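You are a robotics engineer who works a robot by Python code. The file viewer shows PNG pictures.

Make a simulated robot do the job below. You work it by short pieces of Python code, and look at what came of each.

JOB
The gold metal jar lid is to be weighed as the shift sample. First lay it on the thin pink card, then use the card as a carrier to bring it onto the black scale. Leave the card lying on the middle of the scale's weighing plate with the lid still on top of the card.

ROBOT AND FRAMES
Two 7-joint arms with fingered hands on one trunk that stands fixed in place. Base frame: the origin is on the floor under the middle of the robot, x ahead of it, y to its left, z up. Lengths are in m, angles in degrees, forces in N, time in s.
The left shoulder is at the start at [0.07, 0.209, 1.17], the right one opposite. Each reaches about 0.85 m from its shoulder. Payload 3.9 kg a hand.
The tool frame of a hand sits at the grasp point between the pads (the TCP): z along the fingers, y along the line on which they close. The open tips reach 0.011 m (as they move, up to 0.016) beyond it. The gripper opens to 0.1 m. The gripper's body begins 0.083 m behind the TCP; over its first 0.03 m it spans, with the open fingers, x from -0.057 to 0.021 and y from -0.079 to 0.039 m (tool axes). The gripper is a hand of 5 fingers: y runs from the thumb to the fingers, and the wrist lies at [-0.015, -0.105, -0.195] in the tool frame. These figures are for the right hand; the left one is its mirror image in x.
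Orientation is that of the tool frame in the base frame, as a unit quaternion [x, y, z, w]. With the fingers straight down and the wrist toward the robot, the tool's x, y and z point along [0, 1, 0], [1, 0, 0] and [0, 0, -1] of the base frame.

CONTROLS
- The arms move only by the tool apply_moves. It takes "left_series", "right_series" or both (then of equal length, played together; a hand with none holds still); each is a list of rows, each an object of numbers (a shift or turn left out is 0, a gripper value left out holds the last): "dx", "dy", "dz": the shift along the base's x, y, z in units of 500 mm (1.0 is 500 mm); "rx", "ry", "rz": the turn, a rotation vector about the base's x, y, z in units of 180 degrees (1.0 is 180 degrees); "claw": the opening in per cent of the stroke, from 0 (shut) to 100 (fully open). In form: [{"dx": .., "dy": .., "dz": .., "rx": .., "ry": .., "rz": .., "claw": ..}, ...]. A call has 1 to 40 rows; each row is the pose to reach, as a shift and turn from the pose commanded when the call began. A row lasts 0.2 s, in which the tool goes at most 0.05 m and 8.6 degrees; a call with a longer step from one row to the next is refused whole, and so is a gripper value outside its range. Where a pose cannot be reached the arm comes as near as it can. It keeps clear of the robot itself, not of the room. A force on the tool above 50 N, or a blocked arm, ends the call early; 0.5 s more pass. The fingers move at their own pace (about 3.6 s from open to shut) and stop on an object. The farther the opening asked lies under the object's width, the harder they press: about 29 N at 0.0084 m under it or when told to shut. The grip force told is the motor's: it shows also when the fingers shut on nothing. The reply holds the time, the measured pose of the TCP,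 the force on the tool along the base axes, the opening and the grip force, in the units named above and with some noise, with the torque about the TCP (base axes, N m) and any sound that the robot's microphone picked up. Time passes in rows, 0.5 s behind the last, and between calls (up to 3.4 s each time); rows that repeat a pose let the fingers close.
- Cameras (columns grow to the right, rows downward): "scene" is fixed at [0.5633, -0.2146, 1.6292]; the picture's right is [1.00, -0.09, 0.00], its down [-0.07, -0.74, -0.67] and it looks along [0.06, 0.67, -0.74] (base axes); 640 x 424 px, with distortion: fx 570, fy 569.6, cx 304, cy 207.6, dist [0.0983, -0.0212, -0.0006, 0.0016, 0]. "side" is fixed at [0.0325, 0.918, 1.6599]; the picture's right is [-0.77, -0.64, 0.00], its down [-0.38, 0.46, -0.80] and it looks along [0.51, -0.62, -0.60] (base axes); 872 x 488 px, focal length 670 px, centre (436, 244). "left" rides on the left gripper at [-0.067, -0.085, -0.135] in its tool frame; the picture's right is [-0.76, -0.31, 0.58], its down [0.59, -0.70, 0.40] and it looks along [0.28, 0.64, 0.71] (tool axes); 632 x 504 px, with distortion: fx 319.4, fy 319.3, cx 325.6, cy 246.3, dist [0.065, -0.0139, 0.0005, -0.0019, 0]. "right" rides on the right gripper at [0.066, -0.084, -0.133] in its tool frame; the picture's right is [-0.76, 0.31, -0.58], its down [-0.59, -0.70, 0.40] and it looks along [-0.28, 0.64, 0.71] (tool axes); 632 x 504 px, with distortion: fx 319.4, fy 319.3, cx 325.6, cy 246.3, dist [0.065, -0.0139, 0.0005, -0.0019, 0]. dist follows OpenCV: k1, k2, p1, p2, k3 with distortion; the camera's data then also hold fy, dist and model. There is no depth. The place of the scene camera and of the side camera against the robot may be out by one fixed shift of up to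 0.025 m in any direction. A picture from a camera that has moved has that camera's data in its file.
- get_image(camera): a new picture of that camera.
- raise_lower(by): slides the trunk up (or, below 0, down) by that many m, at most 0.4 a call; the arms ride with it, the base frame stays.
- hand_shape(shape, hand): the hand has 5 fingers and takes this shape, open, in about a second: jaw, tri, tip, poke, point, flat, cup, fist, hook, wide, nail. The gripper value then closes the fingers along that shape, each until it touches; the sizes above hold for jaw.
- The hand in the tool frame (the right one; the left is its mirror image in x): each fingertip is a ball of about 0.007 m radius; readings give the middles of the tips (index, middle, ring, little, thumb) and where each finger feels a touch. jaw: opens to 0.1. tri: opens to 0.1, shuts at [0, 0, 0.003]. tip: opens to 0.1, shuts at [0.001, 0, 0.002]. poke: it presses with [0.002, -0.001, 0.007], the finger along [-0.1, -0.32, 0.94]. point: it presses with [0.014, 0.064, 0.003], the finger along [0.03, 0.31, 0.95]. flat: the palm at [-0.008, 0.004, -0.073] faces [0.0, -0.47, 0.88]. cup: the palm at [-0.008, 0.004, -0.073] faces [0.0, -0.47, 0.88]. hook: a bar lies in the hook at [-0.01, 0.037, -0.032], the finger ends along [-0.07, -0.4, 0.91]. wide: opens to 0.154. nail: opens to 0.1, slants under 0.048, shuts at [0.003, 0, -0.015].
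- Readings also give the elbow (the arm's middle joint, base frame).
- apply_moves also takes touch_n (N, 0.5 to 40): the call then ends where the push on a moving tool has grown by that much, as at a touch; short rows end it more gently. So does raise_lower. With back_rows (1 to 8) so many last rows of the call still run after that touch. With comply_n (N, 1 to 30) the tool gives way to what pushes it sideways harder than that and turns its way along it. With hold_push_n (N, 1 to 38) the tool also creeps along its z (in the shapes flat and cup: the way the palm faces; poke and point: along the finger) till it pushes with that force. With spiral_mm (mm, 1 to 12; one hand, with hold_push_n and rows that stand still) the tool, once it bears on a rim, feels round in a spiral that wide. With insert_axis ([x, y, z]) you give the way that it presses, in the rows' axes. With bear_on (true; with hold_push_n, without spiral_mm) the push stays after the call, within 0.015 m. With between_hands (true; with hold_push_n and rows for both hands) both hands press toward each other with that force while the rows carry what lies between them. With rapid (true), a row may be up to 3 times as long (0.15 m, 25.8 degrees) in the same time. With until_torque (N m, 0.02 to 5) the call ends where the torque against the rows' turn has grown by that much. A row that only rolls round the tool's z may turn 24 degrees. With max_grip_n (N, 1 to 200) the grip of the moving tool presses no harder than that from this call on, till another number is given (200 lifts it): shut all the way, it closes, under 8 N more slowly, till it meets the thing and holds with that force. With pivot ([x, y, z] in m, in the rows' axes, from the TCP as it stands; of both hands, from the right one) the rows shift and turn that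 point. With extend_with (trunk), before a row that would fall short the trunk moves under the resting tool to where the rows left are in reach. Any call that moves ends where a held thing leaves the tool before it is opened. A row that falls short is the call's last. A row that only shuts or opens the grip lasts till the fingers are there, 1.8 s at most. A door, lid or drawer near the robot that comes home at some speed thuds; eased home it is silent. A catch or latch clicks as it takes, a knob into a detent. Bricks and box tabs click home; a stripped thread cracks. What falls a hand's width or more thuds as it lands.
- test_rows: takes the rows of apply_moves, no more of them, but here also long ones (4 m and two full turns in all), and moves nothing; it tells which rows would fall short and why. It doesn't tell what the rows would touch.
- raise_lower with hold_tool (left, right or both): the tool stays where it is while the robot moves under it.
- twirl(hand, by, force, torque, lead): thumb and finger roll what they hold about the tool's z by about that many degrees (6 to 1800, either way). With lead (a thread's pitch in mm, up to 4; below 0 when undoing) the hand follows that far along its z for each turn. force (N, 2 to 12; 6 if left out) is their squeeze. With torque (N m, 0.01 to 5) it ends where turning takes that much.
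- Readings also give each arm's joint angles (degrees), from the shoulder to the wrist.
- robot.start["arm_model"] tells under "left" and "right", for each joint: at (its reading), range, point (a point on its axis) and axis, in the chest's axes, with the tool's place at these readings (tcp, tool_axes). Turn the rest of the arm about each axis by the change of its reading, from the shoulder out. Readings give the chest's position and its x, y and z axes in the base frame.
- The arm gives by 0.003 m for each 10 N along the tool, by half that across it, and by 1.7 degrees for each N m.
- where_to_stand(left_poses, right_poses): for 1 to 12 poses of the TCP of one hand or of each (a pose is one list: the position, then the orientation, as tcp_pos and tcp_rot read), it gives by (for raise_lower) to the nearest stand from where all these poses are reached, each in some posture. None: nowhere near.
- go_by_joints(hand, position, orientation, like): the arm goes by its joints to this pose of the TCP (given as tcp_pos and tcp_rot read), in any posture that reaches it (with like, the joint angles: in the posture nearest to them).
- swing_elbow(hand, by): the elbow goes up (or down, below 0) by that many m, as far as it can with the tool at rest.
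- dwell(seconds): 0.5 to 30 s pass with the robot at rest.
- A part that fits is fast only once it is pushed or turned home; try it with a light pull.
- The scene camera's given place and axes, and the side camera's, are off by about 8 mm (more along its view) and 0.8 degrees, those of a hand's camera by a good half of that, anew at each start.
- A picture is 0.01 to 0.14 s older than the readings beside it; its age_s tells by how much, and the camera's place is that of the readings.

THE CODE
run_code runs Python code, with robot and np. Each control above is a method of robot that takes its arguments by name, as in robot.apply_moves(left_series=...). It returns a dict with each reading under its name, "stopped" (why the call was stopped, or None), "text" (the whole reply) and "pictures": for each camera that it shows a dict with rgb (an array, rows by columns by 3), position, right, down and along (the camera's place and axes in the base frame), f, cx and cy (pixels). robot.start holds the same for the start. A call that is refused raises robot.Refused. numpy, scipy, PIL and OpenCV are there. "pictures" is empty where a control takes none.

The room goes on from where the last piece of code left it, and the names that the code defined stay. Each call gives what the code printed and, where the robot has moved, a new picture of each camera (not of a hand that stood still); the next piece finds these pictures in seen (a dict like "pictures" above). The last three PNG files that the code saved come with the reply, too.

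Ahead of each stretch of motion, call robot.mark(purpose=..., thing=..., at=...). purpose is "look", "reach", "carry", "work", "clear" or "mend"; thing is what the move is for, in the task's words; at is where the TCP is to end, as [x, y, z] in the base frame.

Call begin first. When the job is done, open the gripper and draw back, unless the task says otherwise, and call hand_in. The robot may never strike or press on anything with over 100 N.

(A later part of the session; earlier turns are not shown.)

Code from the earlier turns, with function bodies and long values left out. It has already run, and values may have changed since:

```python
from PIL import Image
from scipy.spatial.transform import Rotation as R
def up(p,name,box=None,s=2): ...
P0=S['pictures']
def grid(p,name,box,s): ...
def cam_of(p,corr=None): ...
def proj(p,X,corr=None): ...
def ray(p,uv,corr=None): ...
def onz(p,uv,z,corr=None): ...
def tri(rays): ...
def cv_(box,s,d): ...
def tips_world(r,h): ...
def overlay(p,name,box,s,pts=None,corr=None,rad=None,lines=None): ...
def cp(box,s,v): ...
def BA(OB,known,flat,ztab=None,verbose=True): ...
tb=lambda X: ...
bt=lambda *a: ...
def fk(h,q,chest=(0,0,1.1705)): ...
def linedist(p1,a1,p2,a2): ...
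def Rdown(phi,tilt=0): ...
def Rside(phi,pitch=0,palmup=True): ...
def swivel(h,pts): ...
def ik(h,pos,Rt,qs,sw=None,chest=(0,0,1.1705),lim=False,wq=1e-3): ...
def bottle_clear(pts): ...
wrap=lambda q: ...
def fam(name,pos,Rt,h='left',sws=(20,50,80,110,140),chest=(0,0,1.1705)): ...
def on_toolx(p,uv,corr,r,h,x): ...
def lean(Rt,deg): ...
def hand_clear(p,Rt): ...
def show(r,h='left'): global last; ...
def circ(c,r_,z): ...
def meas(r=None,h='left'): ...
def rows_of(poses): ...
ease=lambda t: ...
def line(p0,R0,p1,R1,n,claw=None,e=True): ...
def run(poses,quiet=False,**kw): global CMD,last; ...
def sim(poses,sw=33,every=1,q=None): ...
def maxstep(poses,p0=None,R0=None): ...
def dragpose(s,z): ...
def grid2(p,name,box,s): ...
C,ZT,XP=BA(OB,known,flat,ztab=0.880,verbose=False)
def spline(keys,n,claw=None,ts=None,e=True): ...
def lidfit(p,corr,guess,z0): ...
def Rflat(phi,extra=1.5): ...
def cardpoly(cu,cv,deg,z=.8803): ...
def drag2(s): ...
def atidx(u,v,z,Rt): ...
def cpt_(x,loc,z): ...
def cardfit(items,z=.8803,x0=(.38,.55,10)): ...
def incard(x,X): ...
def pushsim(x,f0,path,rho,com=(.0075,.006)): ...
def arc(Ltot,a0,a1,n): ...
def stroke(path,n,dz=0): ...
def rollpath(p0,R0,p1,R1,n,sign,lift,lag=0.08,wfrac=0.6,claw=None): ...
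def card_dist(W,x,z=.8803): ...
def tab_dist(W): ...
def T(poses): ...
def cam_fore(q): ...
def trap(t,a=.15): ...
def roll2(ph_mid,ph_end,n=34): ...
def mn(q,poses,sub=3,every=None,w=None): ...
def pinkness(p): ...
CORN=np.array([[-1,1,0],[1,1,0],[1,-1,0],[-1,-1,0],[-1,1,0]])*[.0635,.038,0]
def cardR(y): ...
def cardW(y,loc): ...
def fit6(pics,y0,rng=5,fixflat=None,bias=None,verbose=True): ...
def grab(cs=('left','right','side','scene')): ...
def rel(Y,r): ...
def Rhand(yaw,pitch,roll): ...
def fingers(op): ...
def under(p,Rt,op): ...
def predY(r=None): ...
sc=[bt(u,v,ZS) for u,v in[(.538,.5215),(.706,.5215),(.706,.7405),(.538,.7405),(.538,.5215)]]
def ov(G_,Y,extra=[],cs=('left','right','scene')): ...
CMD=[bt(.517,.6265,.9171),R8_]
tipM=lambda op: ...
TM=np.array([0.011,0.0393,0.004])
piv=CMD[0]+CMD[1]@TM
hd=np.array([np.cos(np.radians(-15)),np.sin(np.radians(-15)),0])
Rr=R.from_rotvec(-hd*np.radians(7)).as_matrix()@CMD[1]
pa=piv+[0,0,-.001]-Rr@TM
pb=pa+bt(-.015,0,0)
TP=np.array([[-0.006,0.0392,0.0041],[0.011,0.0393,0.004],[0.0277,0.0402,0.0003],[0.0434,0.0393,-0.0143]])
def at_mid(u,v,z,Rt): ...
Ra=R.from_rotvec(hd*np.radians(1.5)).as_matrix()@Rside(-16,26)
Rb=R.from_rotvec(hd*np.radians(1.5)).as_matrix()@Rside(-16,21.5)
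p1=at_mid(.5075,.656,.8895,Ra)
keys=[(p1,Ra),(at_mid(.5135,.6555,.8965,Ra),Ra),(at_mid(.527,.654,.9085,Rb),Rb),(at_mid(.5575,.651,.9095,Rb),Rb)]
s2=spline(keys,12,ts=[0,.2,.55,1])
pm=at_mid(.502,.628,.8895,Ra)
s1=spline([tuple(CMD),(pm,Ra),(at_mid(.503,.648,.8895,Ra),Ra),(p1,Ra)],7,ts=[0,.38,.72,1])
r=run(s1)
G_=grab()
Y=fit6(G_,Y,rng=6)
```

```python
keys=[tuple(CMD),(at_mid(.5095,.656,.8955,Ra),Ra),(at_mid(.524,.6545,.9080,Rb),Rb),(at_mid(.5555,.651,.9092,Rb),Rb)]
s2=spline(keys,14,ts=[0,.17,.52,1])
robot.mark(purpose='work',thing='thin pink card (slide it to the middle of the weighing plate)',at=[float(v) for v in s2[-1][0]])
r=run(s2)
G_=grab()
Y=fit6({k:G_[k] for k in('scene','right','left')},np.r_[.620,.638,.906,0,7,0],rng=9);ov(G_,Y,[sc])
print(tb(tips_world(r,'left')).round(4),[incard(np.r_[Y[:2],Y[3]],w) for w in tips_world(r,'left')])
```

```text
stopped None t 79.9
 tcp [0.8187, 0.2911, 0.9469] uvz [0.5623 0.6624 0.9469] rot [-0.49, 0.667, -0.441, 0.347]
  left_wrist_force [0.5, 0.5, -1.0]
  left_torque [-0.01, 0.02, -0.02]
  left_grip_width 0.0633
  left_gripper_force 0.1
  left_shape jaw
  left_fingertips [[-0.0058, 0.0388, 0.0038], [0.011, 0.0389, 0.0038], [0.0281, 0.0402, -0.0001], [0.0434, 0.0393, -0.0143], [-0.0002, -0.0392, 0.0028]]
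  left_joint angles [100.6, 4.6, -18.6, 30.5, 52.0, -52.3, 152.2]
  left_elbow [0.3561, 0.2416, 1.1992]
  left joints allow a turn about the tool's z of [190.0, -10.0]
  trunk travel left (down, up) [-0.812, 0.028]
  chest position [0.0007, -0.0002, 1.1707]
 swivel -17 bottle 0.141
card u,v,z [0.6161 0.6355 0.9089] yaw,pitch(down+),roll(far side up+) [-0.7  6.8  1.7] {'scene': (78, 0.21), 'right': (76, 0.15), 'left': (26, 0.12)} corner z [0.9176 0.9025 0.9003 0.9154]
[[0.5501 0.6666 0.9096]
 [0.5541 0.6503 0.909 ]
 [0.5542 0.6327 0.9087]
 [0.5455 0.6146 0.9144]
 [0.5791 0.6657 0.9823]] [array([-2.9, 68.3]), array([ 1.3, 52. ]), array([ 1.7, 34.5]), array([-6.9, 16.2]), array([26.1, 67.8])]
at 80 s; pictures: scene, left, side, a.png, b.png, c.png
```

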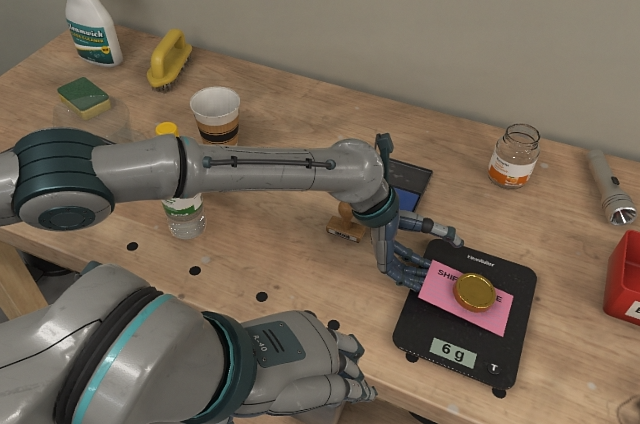

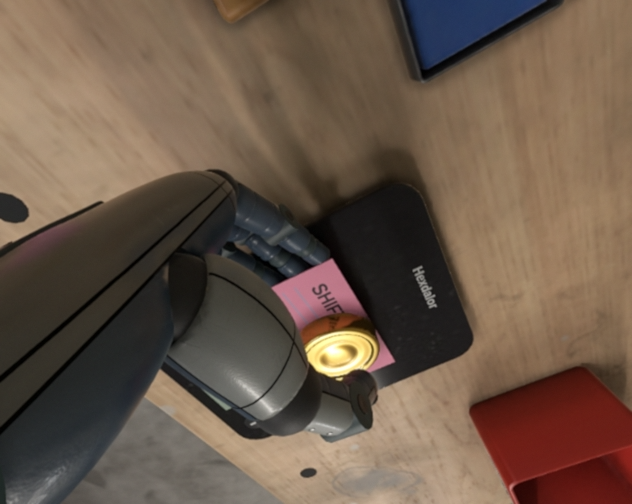

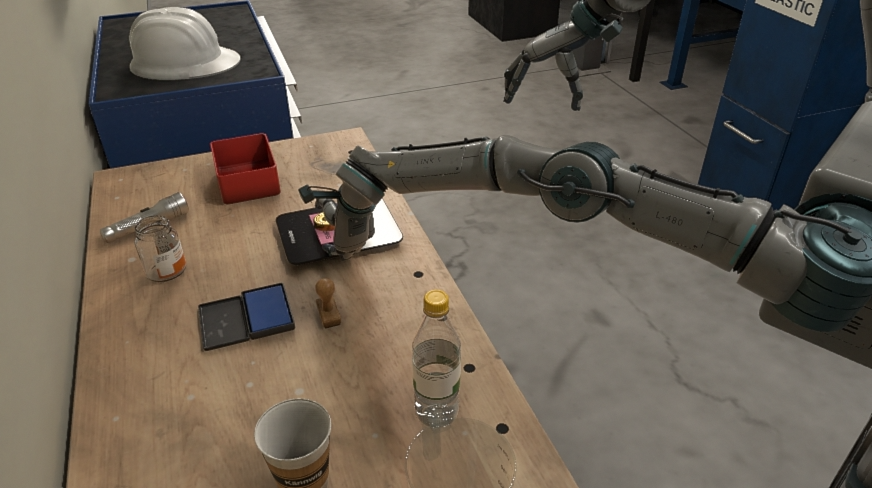

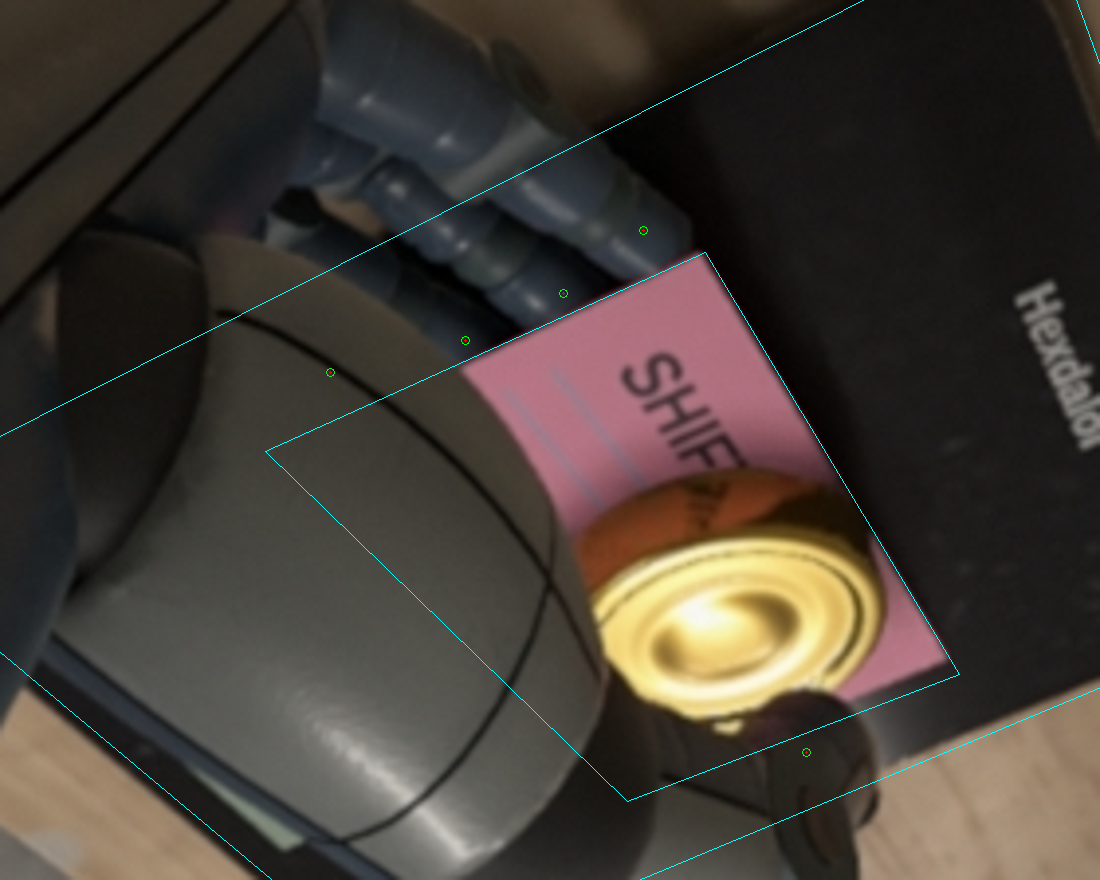

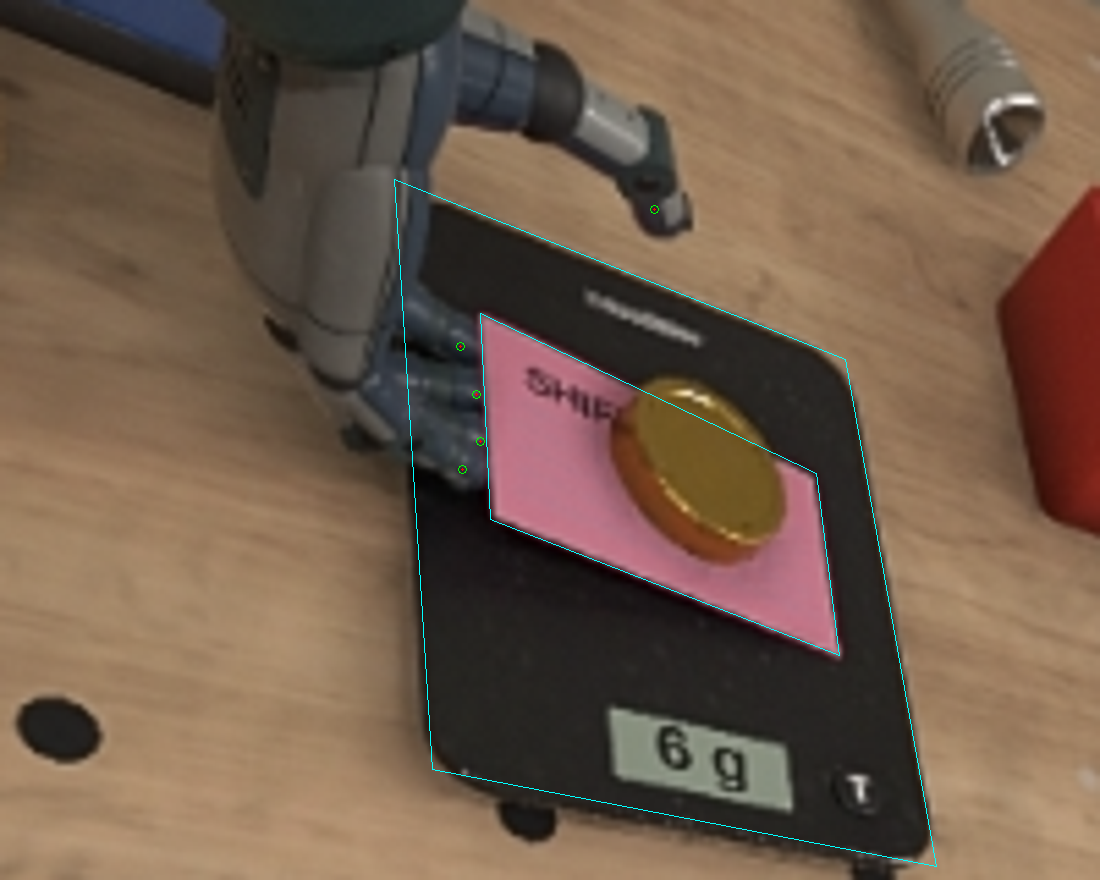

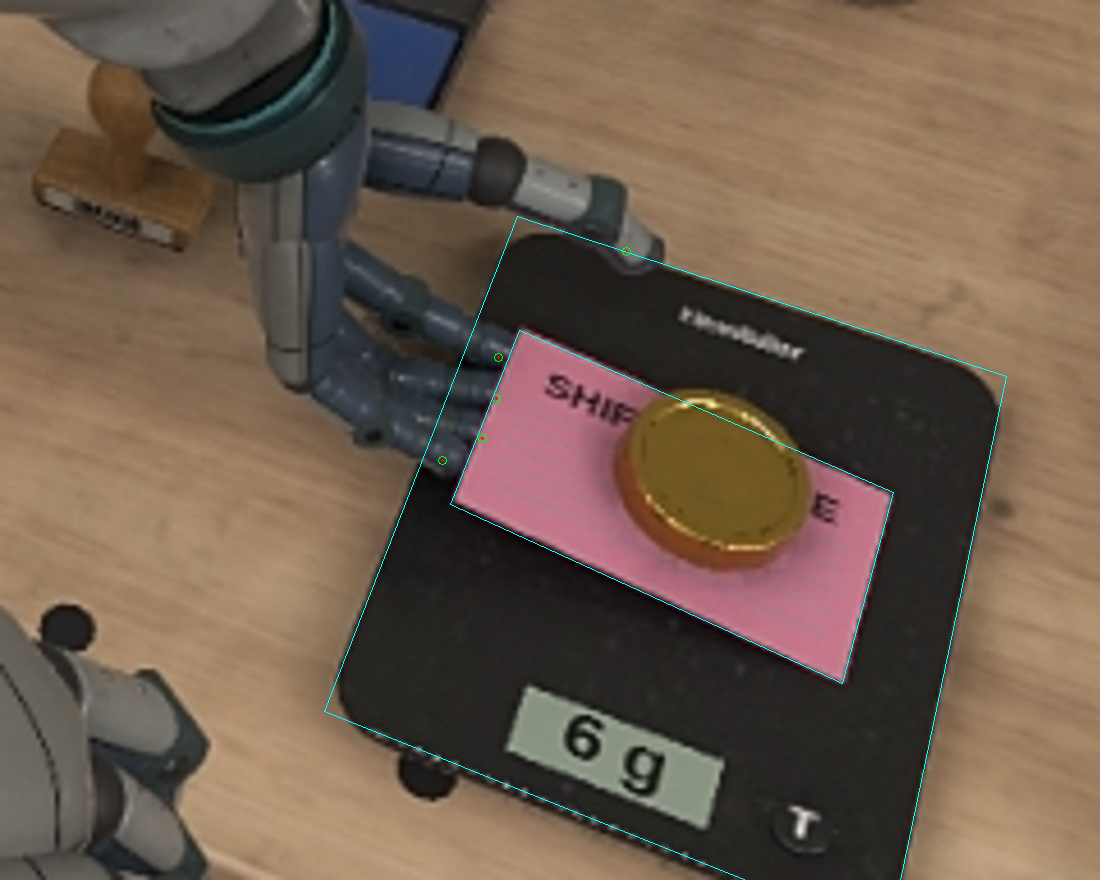

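```python
P20=G_;R20=r
tm=lambda c:np.array([0.011,0.0393+(c-64)/36*0.0177,0.004])
poses=[]
for i,c in enumerate([68,72,76,80,84,88,92,96,100]):
    z=.9092+(.9068-.9092)*(i+1)/9
    poses.append((bt(.5555,.651,z)-Rb@tm(c),Rb,c))
pe=poses[-1][0]
poses+=[(pe+bt(-d,0,-.0004),Rb,None) for d in(.001,.003,.006,.009,.012)]
print(T(poses))
robot.mark(purpose='clear',thing='thin pink card on the scale',at=[float(v) for v in poses[-1][0]])
r=run(poses)
G_=grab()
Y=fit6({k:G_[k] for k in('scene','right','left')},np.r_[.620,.638,.899,0,1,0],rng=9);ov(G_,Y,[sc])
print(tb(tips_world(r,'left')).round(4),[incard(np.r_[Y[:2],Y[3]],w) for w in tips_world(r,'left')])
```

```text
every row is in reach
stopped None t 83.0
 tcp [0.8156, 0.2955, 0.9609] uvz [0.5574 0.6647 0.9609] rot [-0.49, 0.666, -0.442, 0.347]
  left_wrist_force [0.5, 0.1, 0.4]
  left_torque [0.01, -0.01, 0.05]
  left_grip_width 0.0992
  left_gripper_force 0.0
  left_shape jaw
  left_fingertips [[-0.007, 0.0553, 0.0001], [0.0107, 0.0566, 0.0036], [0.0273, 0.0569, 0.0006], [0.0432, 0.0535, -0.021], [0.0012, -0.0579, 0.0033]]
  left_joint angles [104.4, 4.4, -18.2, 35.3, 51.9, -51.5, 150.4]
  left_elbow [0.3541, 0.2393, 1.2125]
  left joints allow a turn about the tool's z of [200.0, -10.0]
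  trunk travel left (down, up) [-0.812, 0.028]
  chest position [0.0005, -0.0002, 1.1707]
 swivel -17 bottle 0.148
card u,v,z [0.623  0.6379 0.8974] yaw,pitch(down+),roll(far side up+) [0.7 1.4 2.1] {'scene': (78, 0.26), 'right': (70, 0.2), 'left': (28, 0.25)} corner z [0.9004 0.8972 0.8945 0.8977]
[[0.5357 0.6681 0.9097]
 [0.5426 0.6516 0.9067]
 [0.5438 0.6348 0.907 ]
 [0.5294 0.6145 0.9177]
 [0.5818 0.6679 1.0135]] [array([-23.4,  69.3]), array([-16.7,  52.8]), array([-15.7,  35.9]), array([-30.3,  15.8]), array([22.6, 68.6])]
at 83 s; pictures: scene, left, side, a.png, b.png, c.png
```

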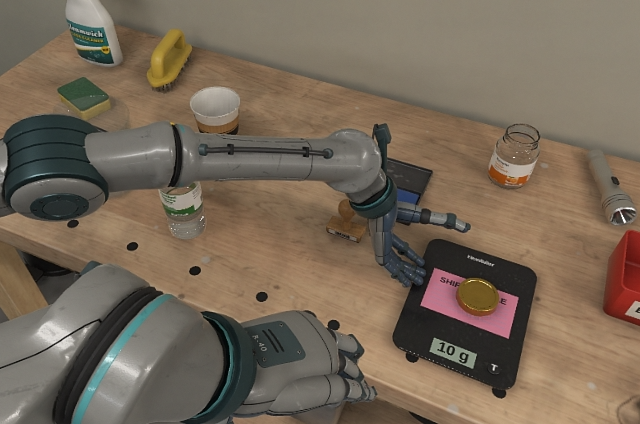

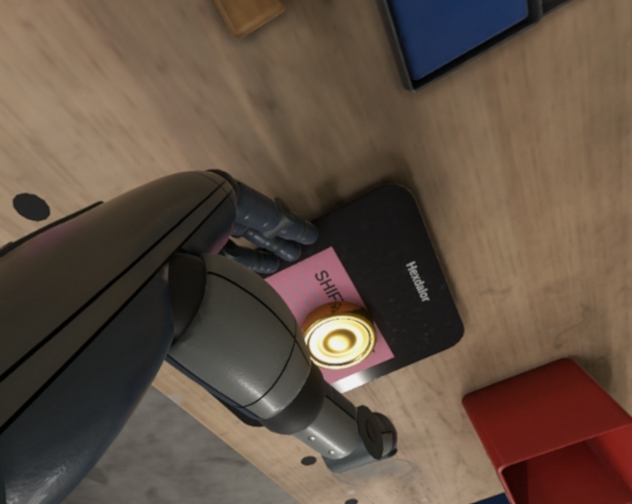

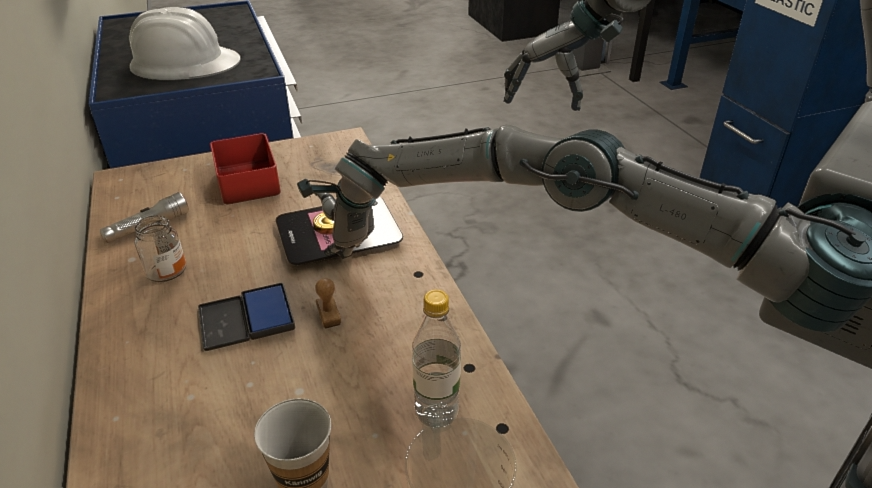

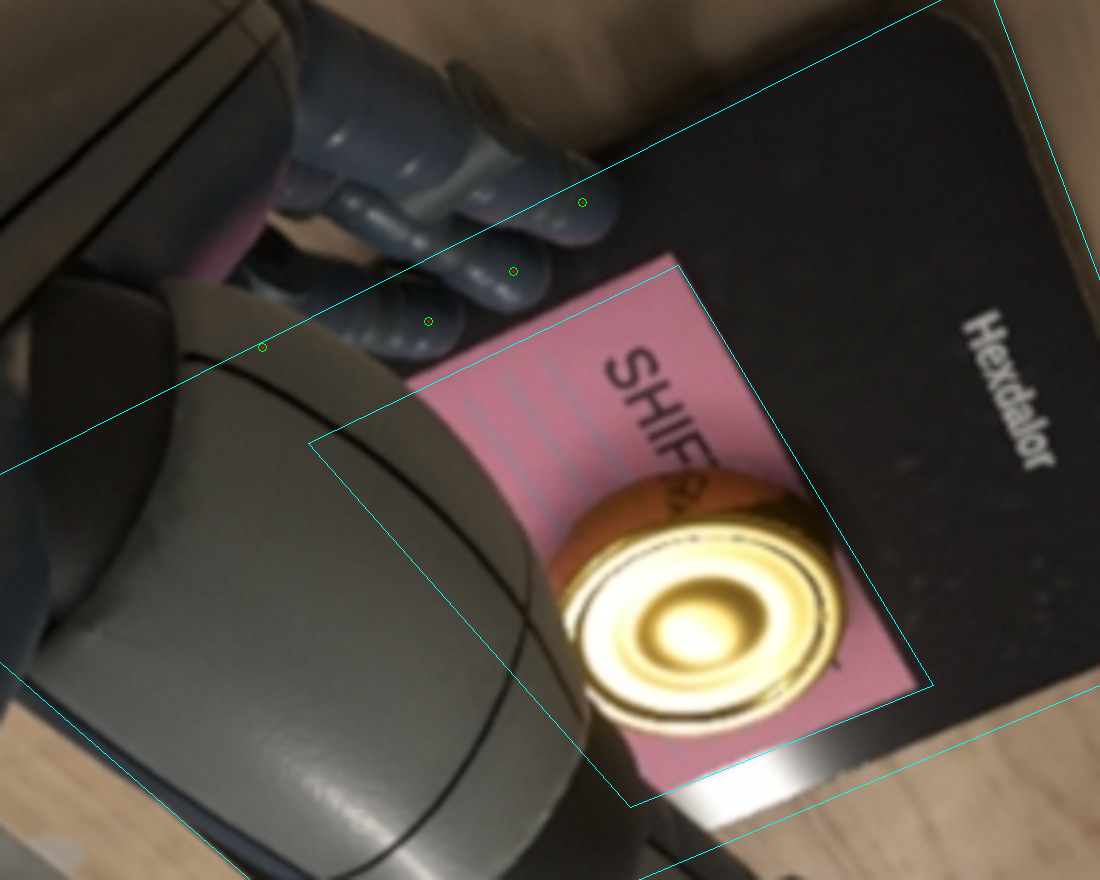

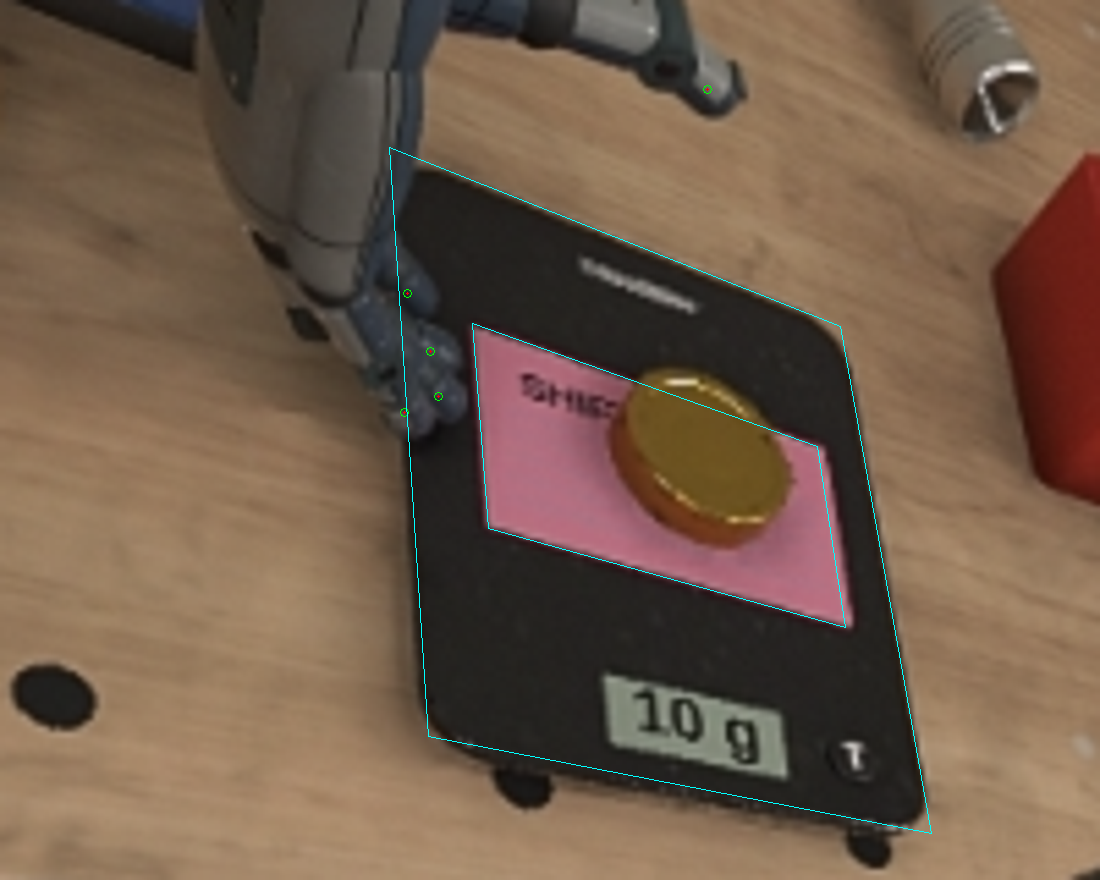

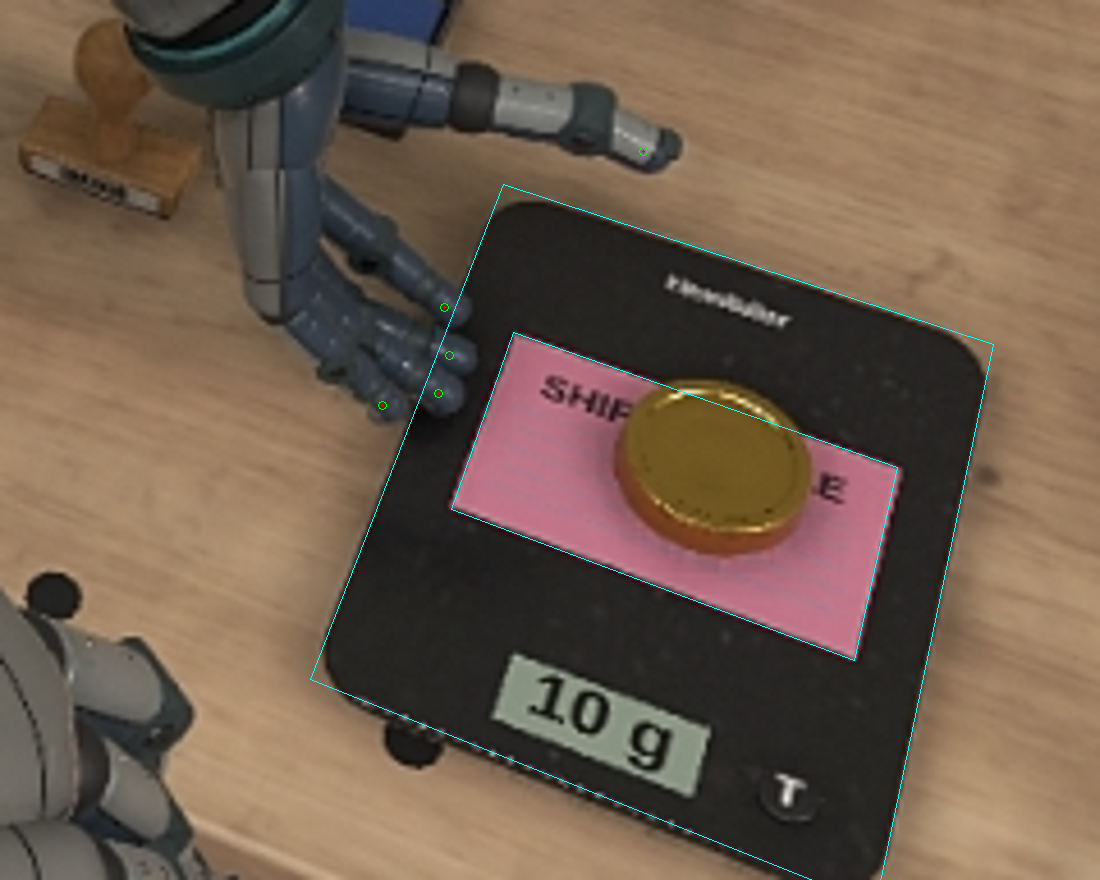

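```python
end=bt(.47,.575,1.08)
poses=spline([tuple(CMD),(CMD[0]+bt(-.02,-.01,.03),Rb),(end,Rb)],9,ts=[0,.25,1])
t=T(poses);print(t,maxstep(poses));mn(last['left_joint angles'],poses,every=2)
if t.startswith('every'):
    robot.mark(purpose='clear',thing='black scale with card and lid',at=[float(v) for v in end])
    r=run(poses)
G_=grab()
Y=fit6({k:G_[k] for k in('scene','right','side')},np.r_[.622,.638,.8977,0,0,0],fixflat=.8977)
print('plate centre',(.538+.706)/2,(.5215+.7405)/2)
lc=cardW(Y,[.0075,.0075,0])[0]
Ls=[list(cardW(Y,CORN)),sc,circ(lc,.0298,.898)]
overlay(G_['side'],'a.png',(260,180,420,280),7,None,C['side'])
overlay(G_['scene'],'b.png',(380,225,550,400),6,None,C['scene'],lines=Ls)
d=np.abs(G_['scene']['rgb'].astype(int)-P0['scene']['rgb']).sum(2).clip(0,255).astype('uint8');d2=np.abs(G_['side']['rgb'].astype(int)-P0['side']['rgb']).sum(2).clip(0,255).astype('uint8')
im=Image.new('L',(1512,488));im.paste(Image.fromarray(d),(0,0));im.paste(Image.fromarray(d2),(640,0));im.save('c.png')
```

```text
every row is in reach (np.float64(0.025245459558912962), np.float64(9.595099557912114e-15))
   0 [0.552 0.662 0.97 ] [108.   4. -18.  40.  52. -50. 149.] sw -16 bot 0.156 cam 0.104
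   2 [0.534 0.652 0.996] [117.   3. -18.  53.  52. -47. 144.] sw -14 bot 0.169 cam 0.104
   4 [0.51  0.63  1.029] [128.   1. -17.  67.  52. -45. 140.] sw -13 bot 0.174 cam 0.104
   6 [0.486 0.6   1.06 ] [138.  -2. -17.  80.  53. -43. 138.] sw -13 bot 0.175 cam 0.104
   8 [0.47  0.575 1.08 ] [145.  -4. -16.  87.  53. -42. 137.] sw -13 bot 0.181 cam 0.104
stopped None t 85.3
 tcp [0.6933, 0.2608, 1.0793] uvz [0.469  0.5733 1.0793] rot [-0.49, 0.667, -0.442, 0.347]
  left_wrist_force [0.3, -0.9, 0.2]
  left_torque [0.01, -0.02, -0.02]
  left_grip_width 0.0992
  left_gripper_force 0.2
  left_shape jaw
  left_fingertips [[-0.007, 0.0553, 0.0001], [0.0107, 0.0566, 0.0036], [0.0273, 0.0569, 0.0006], [0.0432, 0.0535, -0.021], [0.0012, -0.0579, 0.0033]]
  left_joint angles [144.8, -5.6, -16.9, 87.5, 55.3, -42.5, 136.0]
  left_elbow [0.2575, 0.1886, 1.3899]
  left joints allow a turn about the tool's z of [30.0, -60.0]
  trunk travel left (down, up) [-0.812, 0.028]
  chest position [-0.0003, 0.001, 1.1701]
 swivel -14 bottle 0.179
card u,v,z [0.6234 0.6376 0.8977] yaw,pitch(down+),roll(far side up+) [-0.7 -0.   0. ] {'scene': (77, 0.31), 'right': (76, 0.48), 'side': (64, 0.11)} corner z [0.8977 0.8977 0.8977 0.8977]
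plate centre 0.622 0.631
at 85 s; pictures: scene, left, side, a.png, b.png, c.png
```

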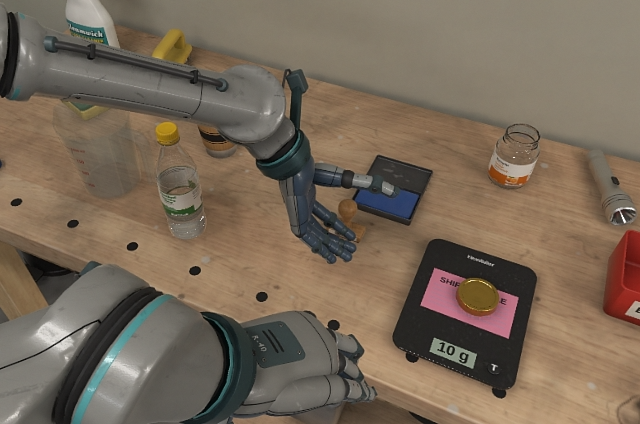

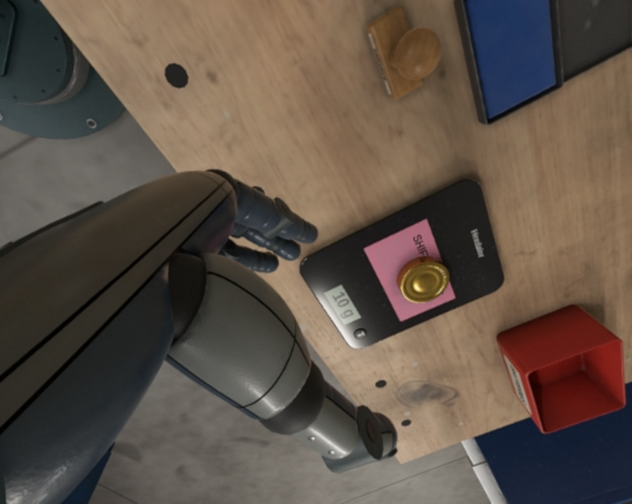

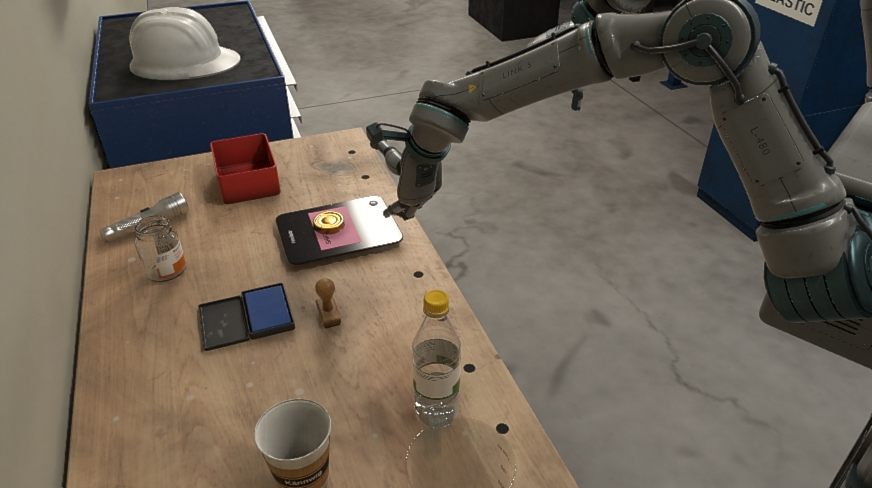

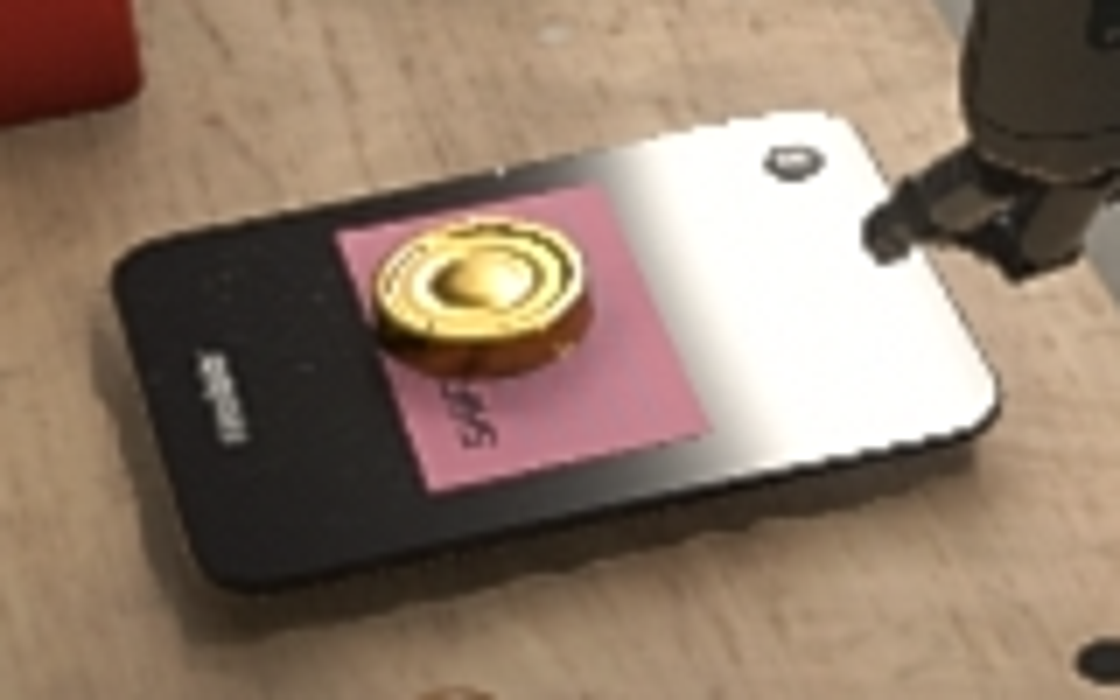

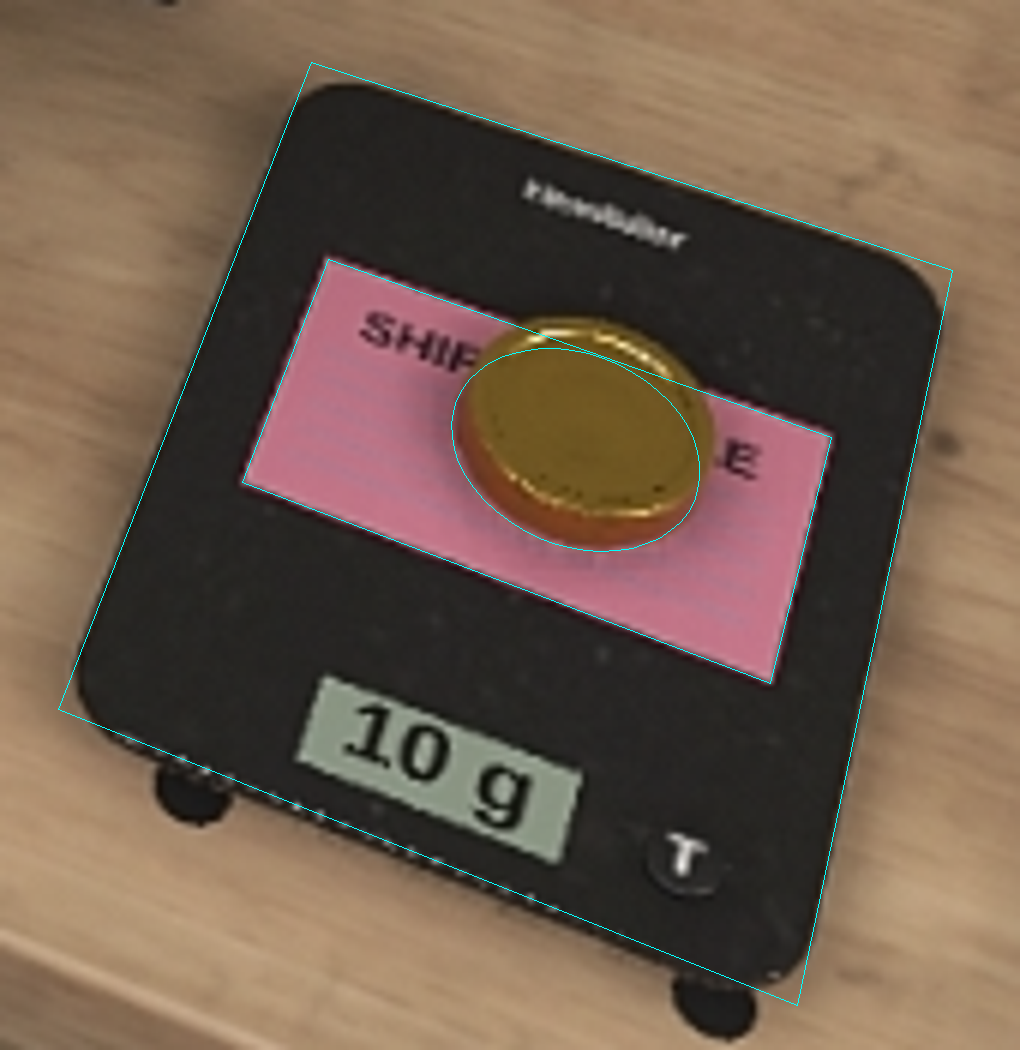

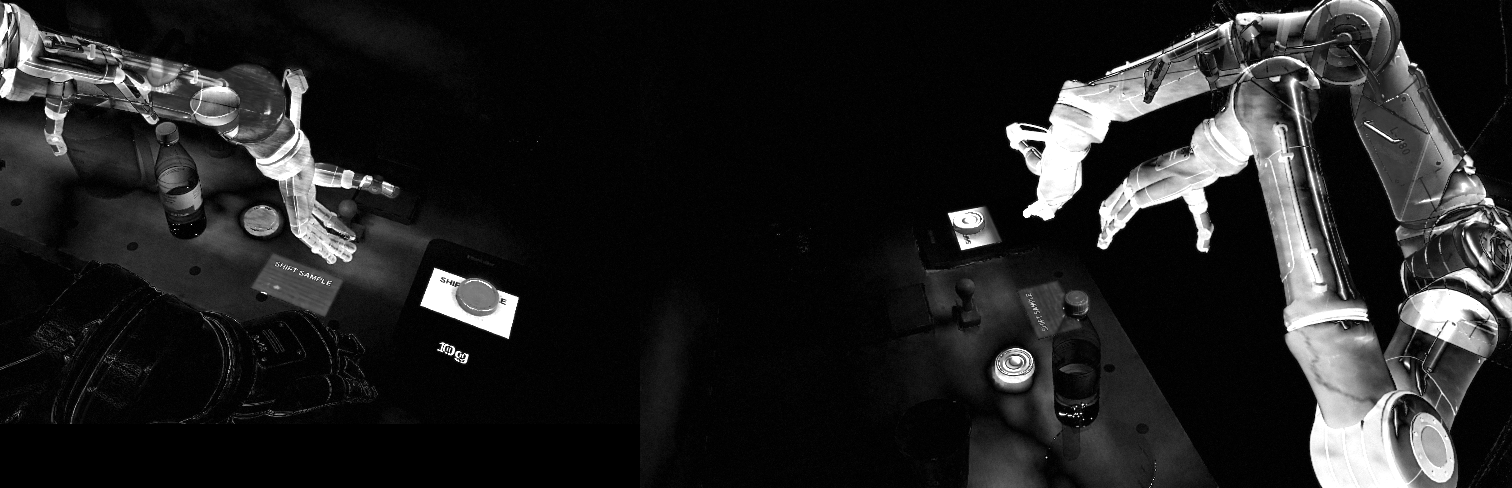

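Request:
hand_in()

```text
Handed in.
```

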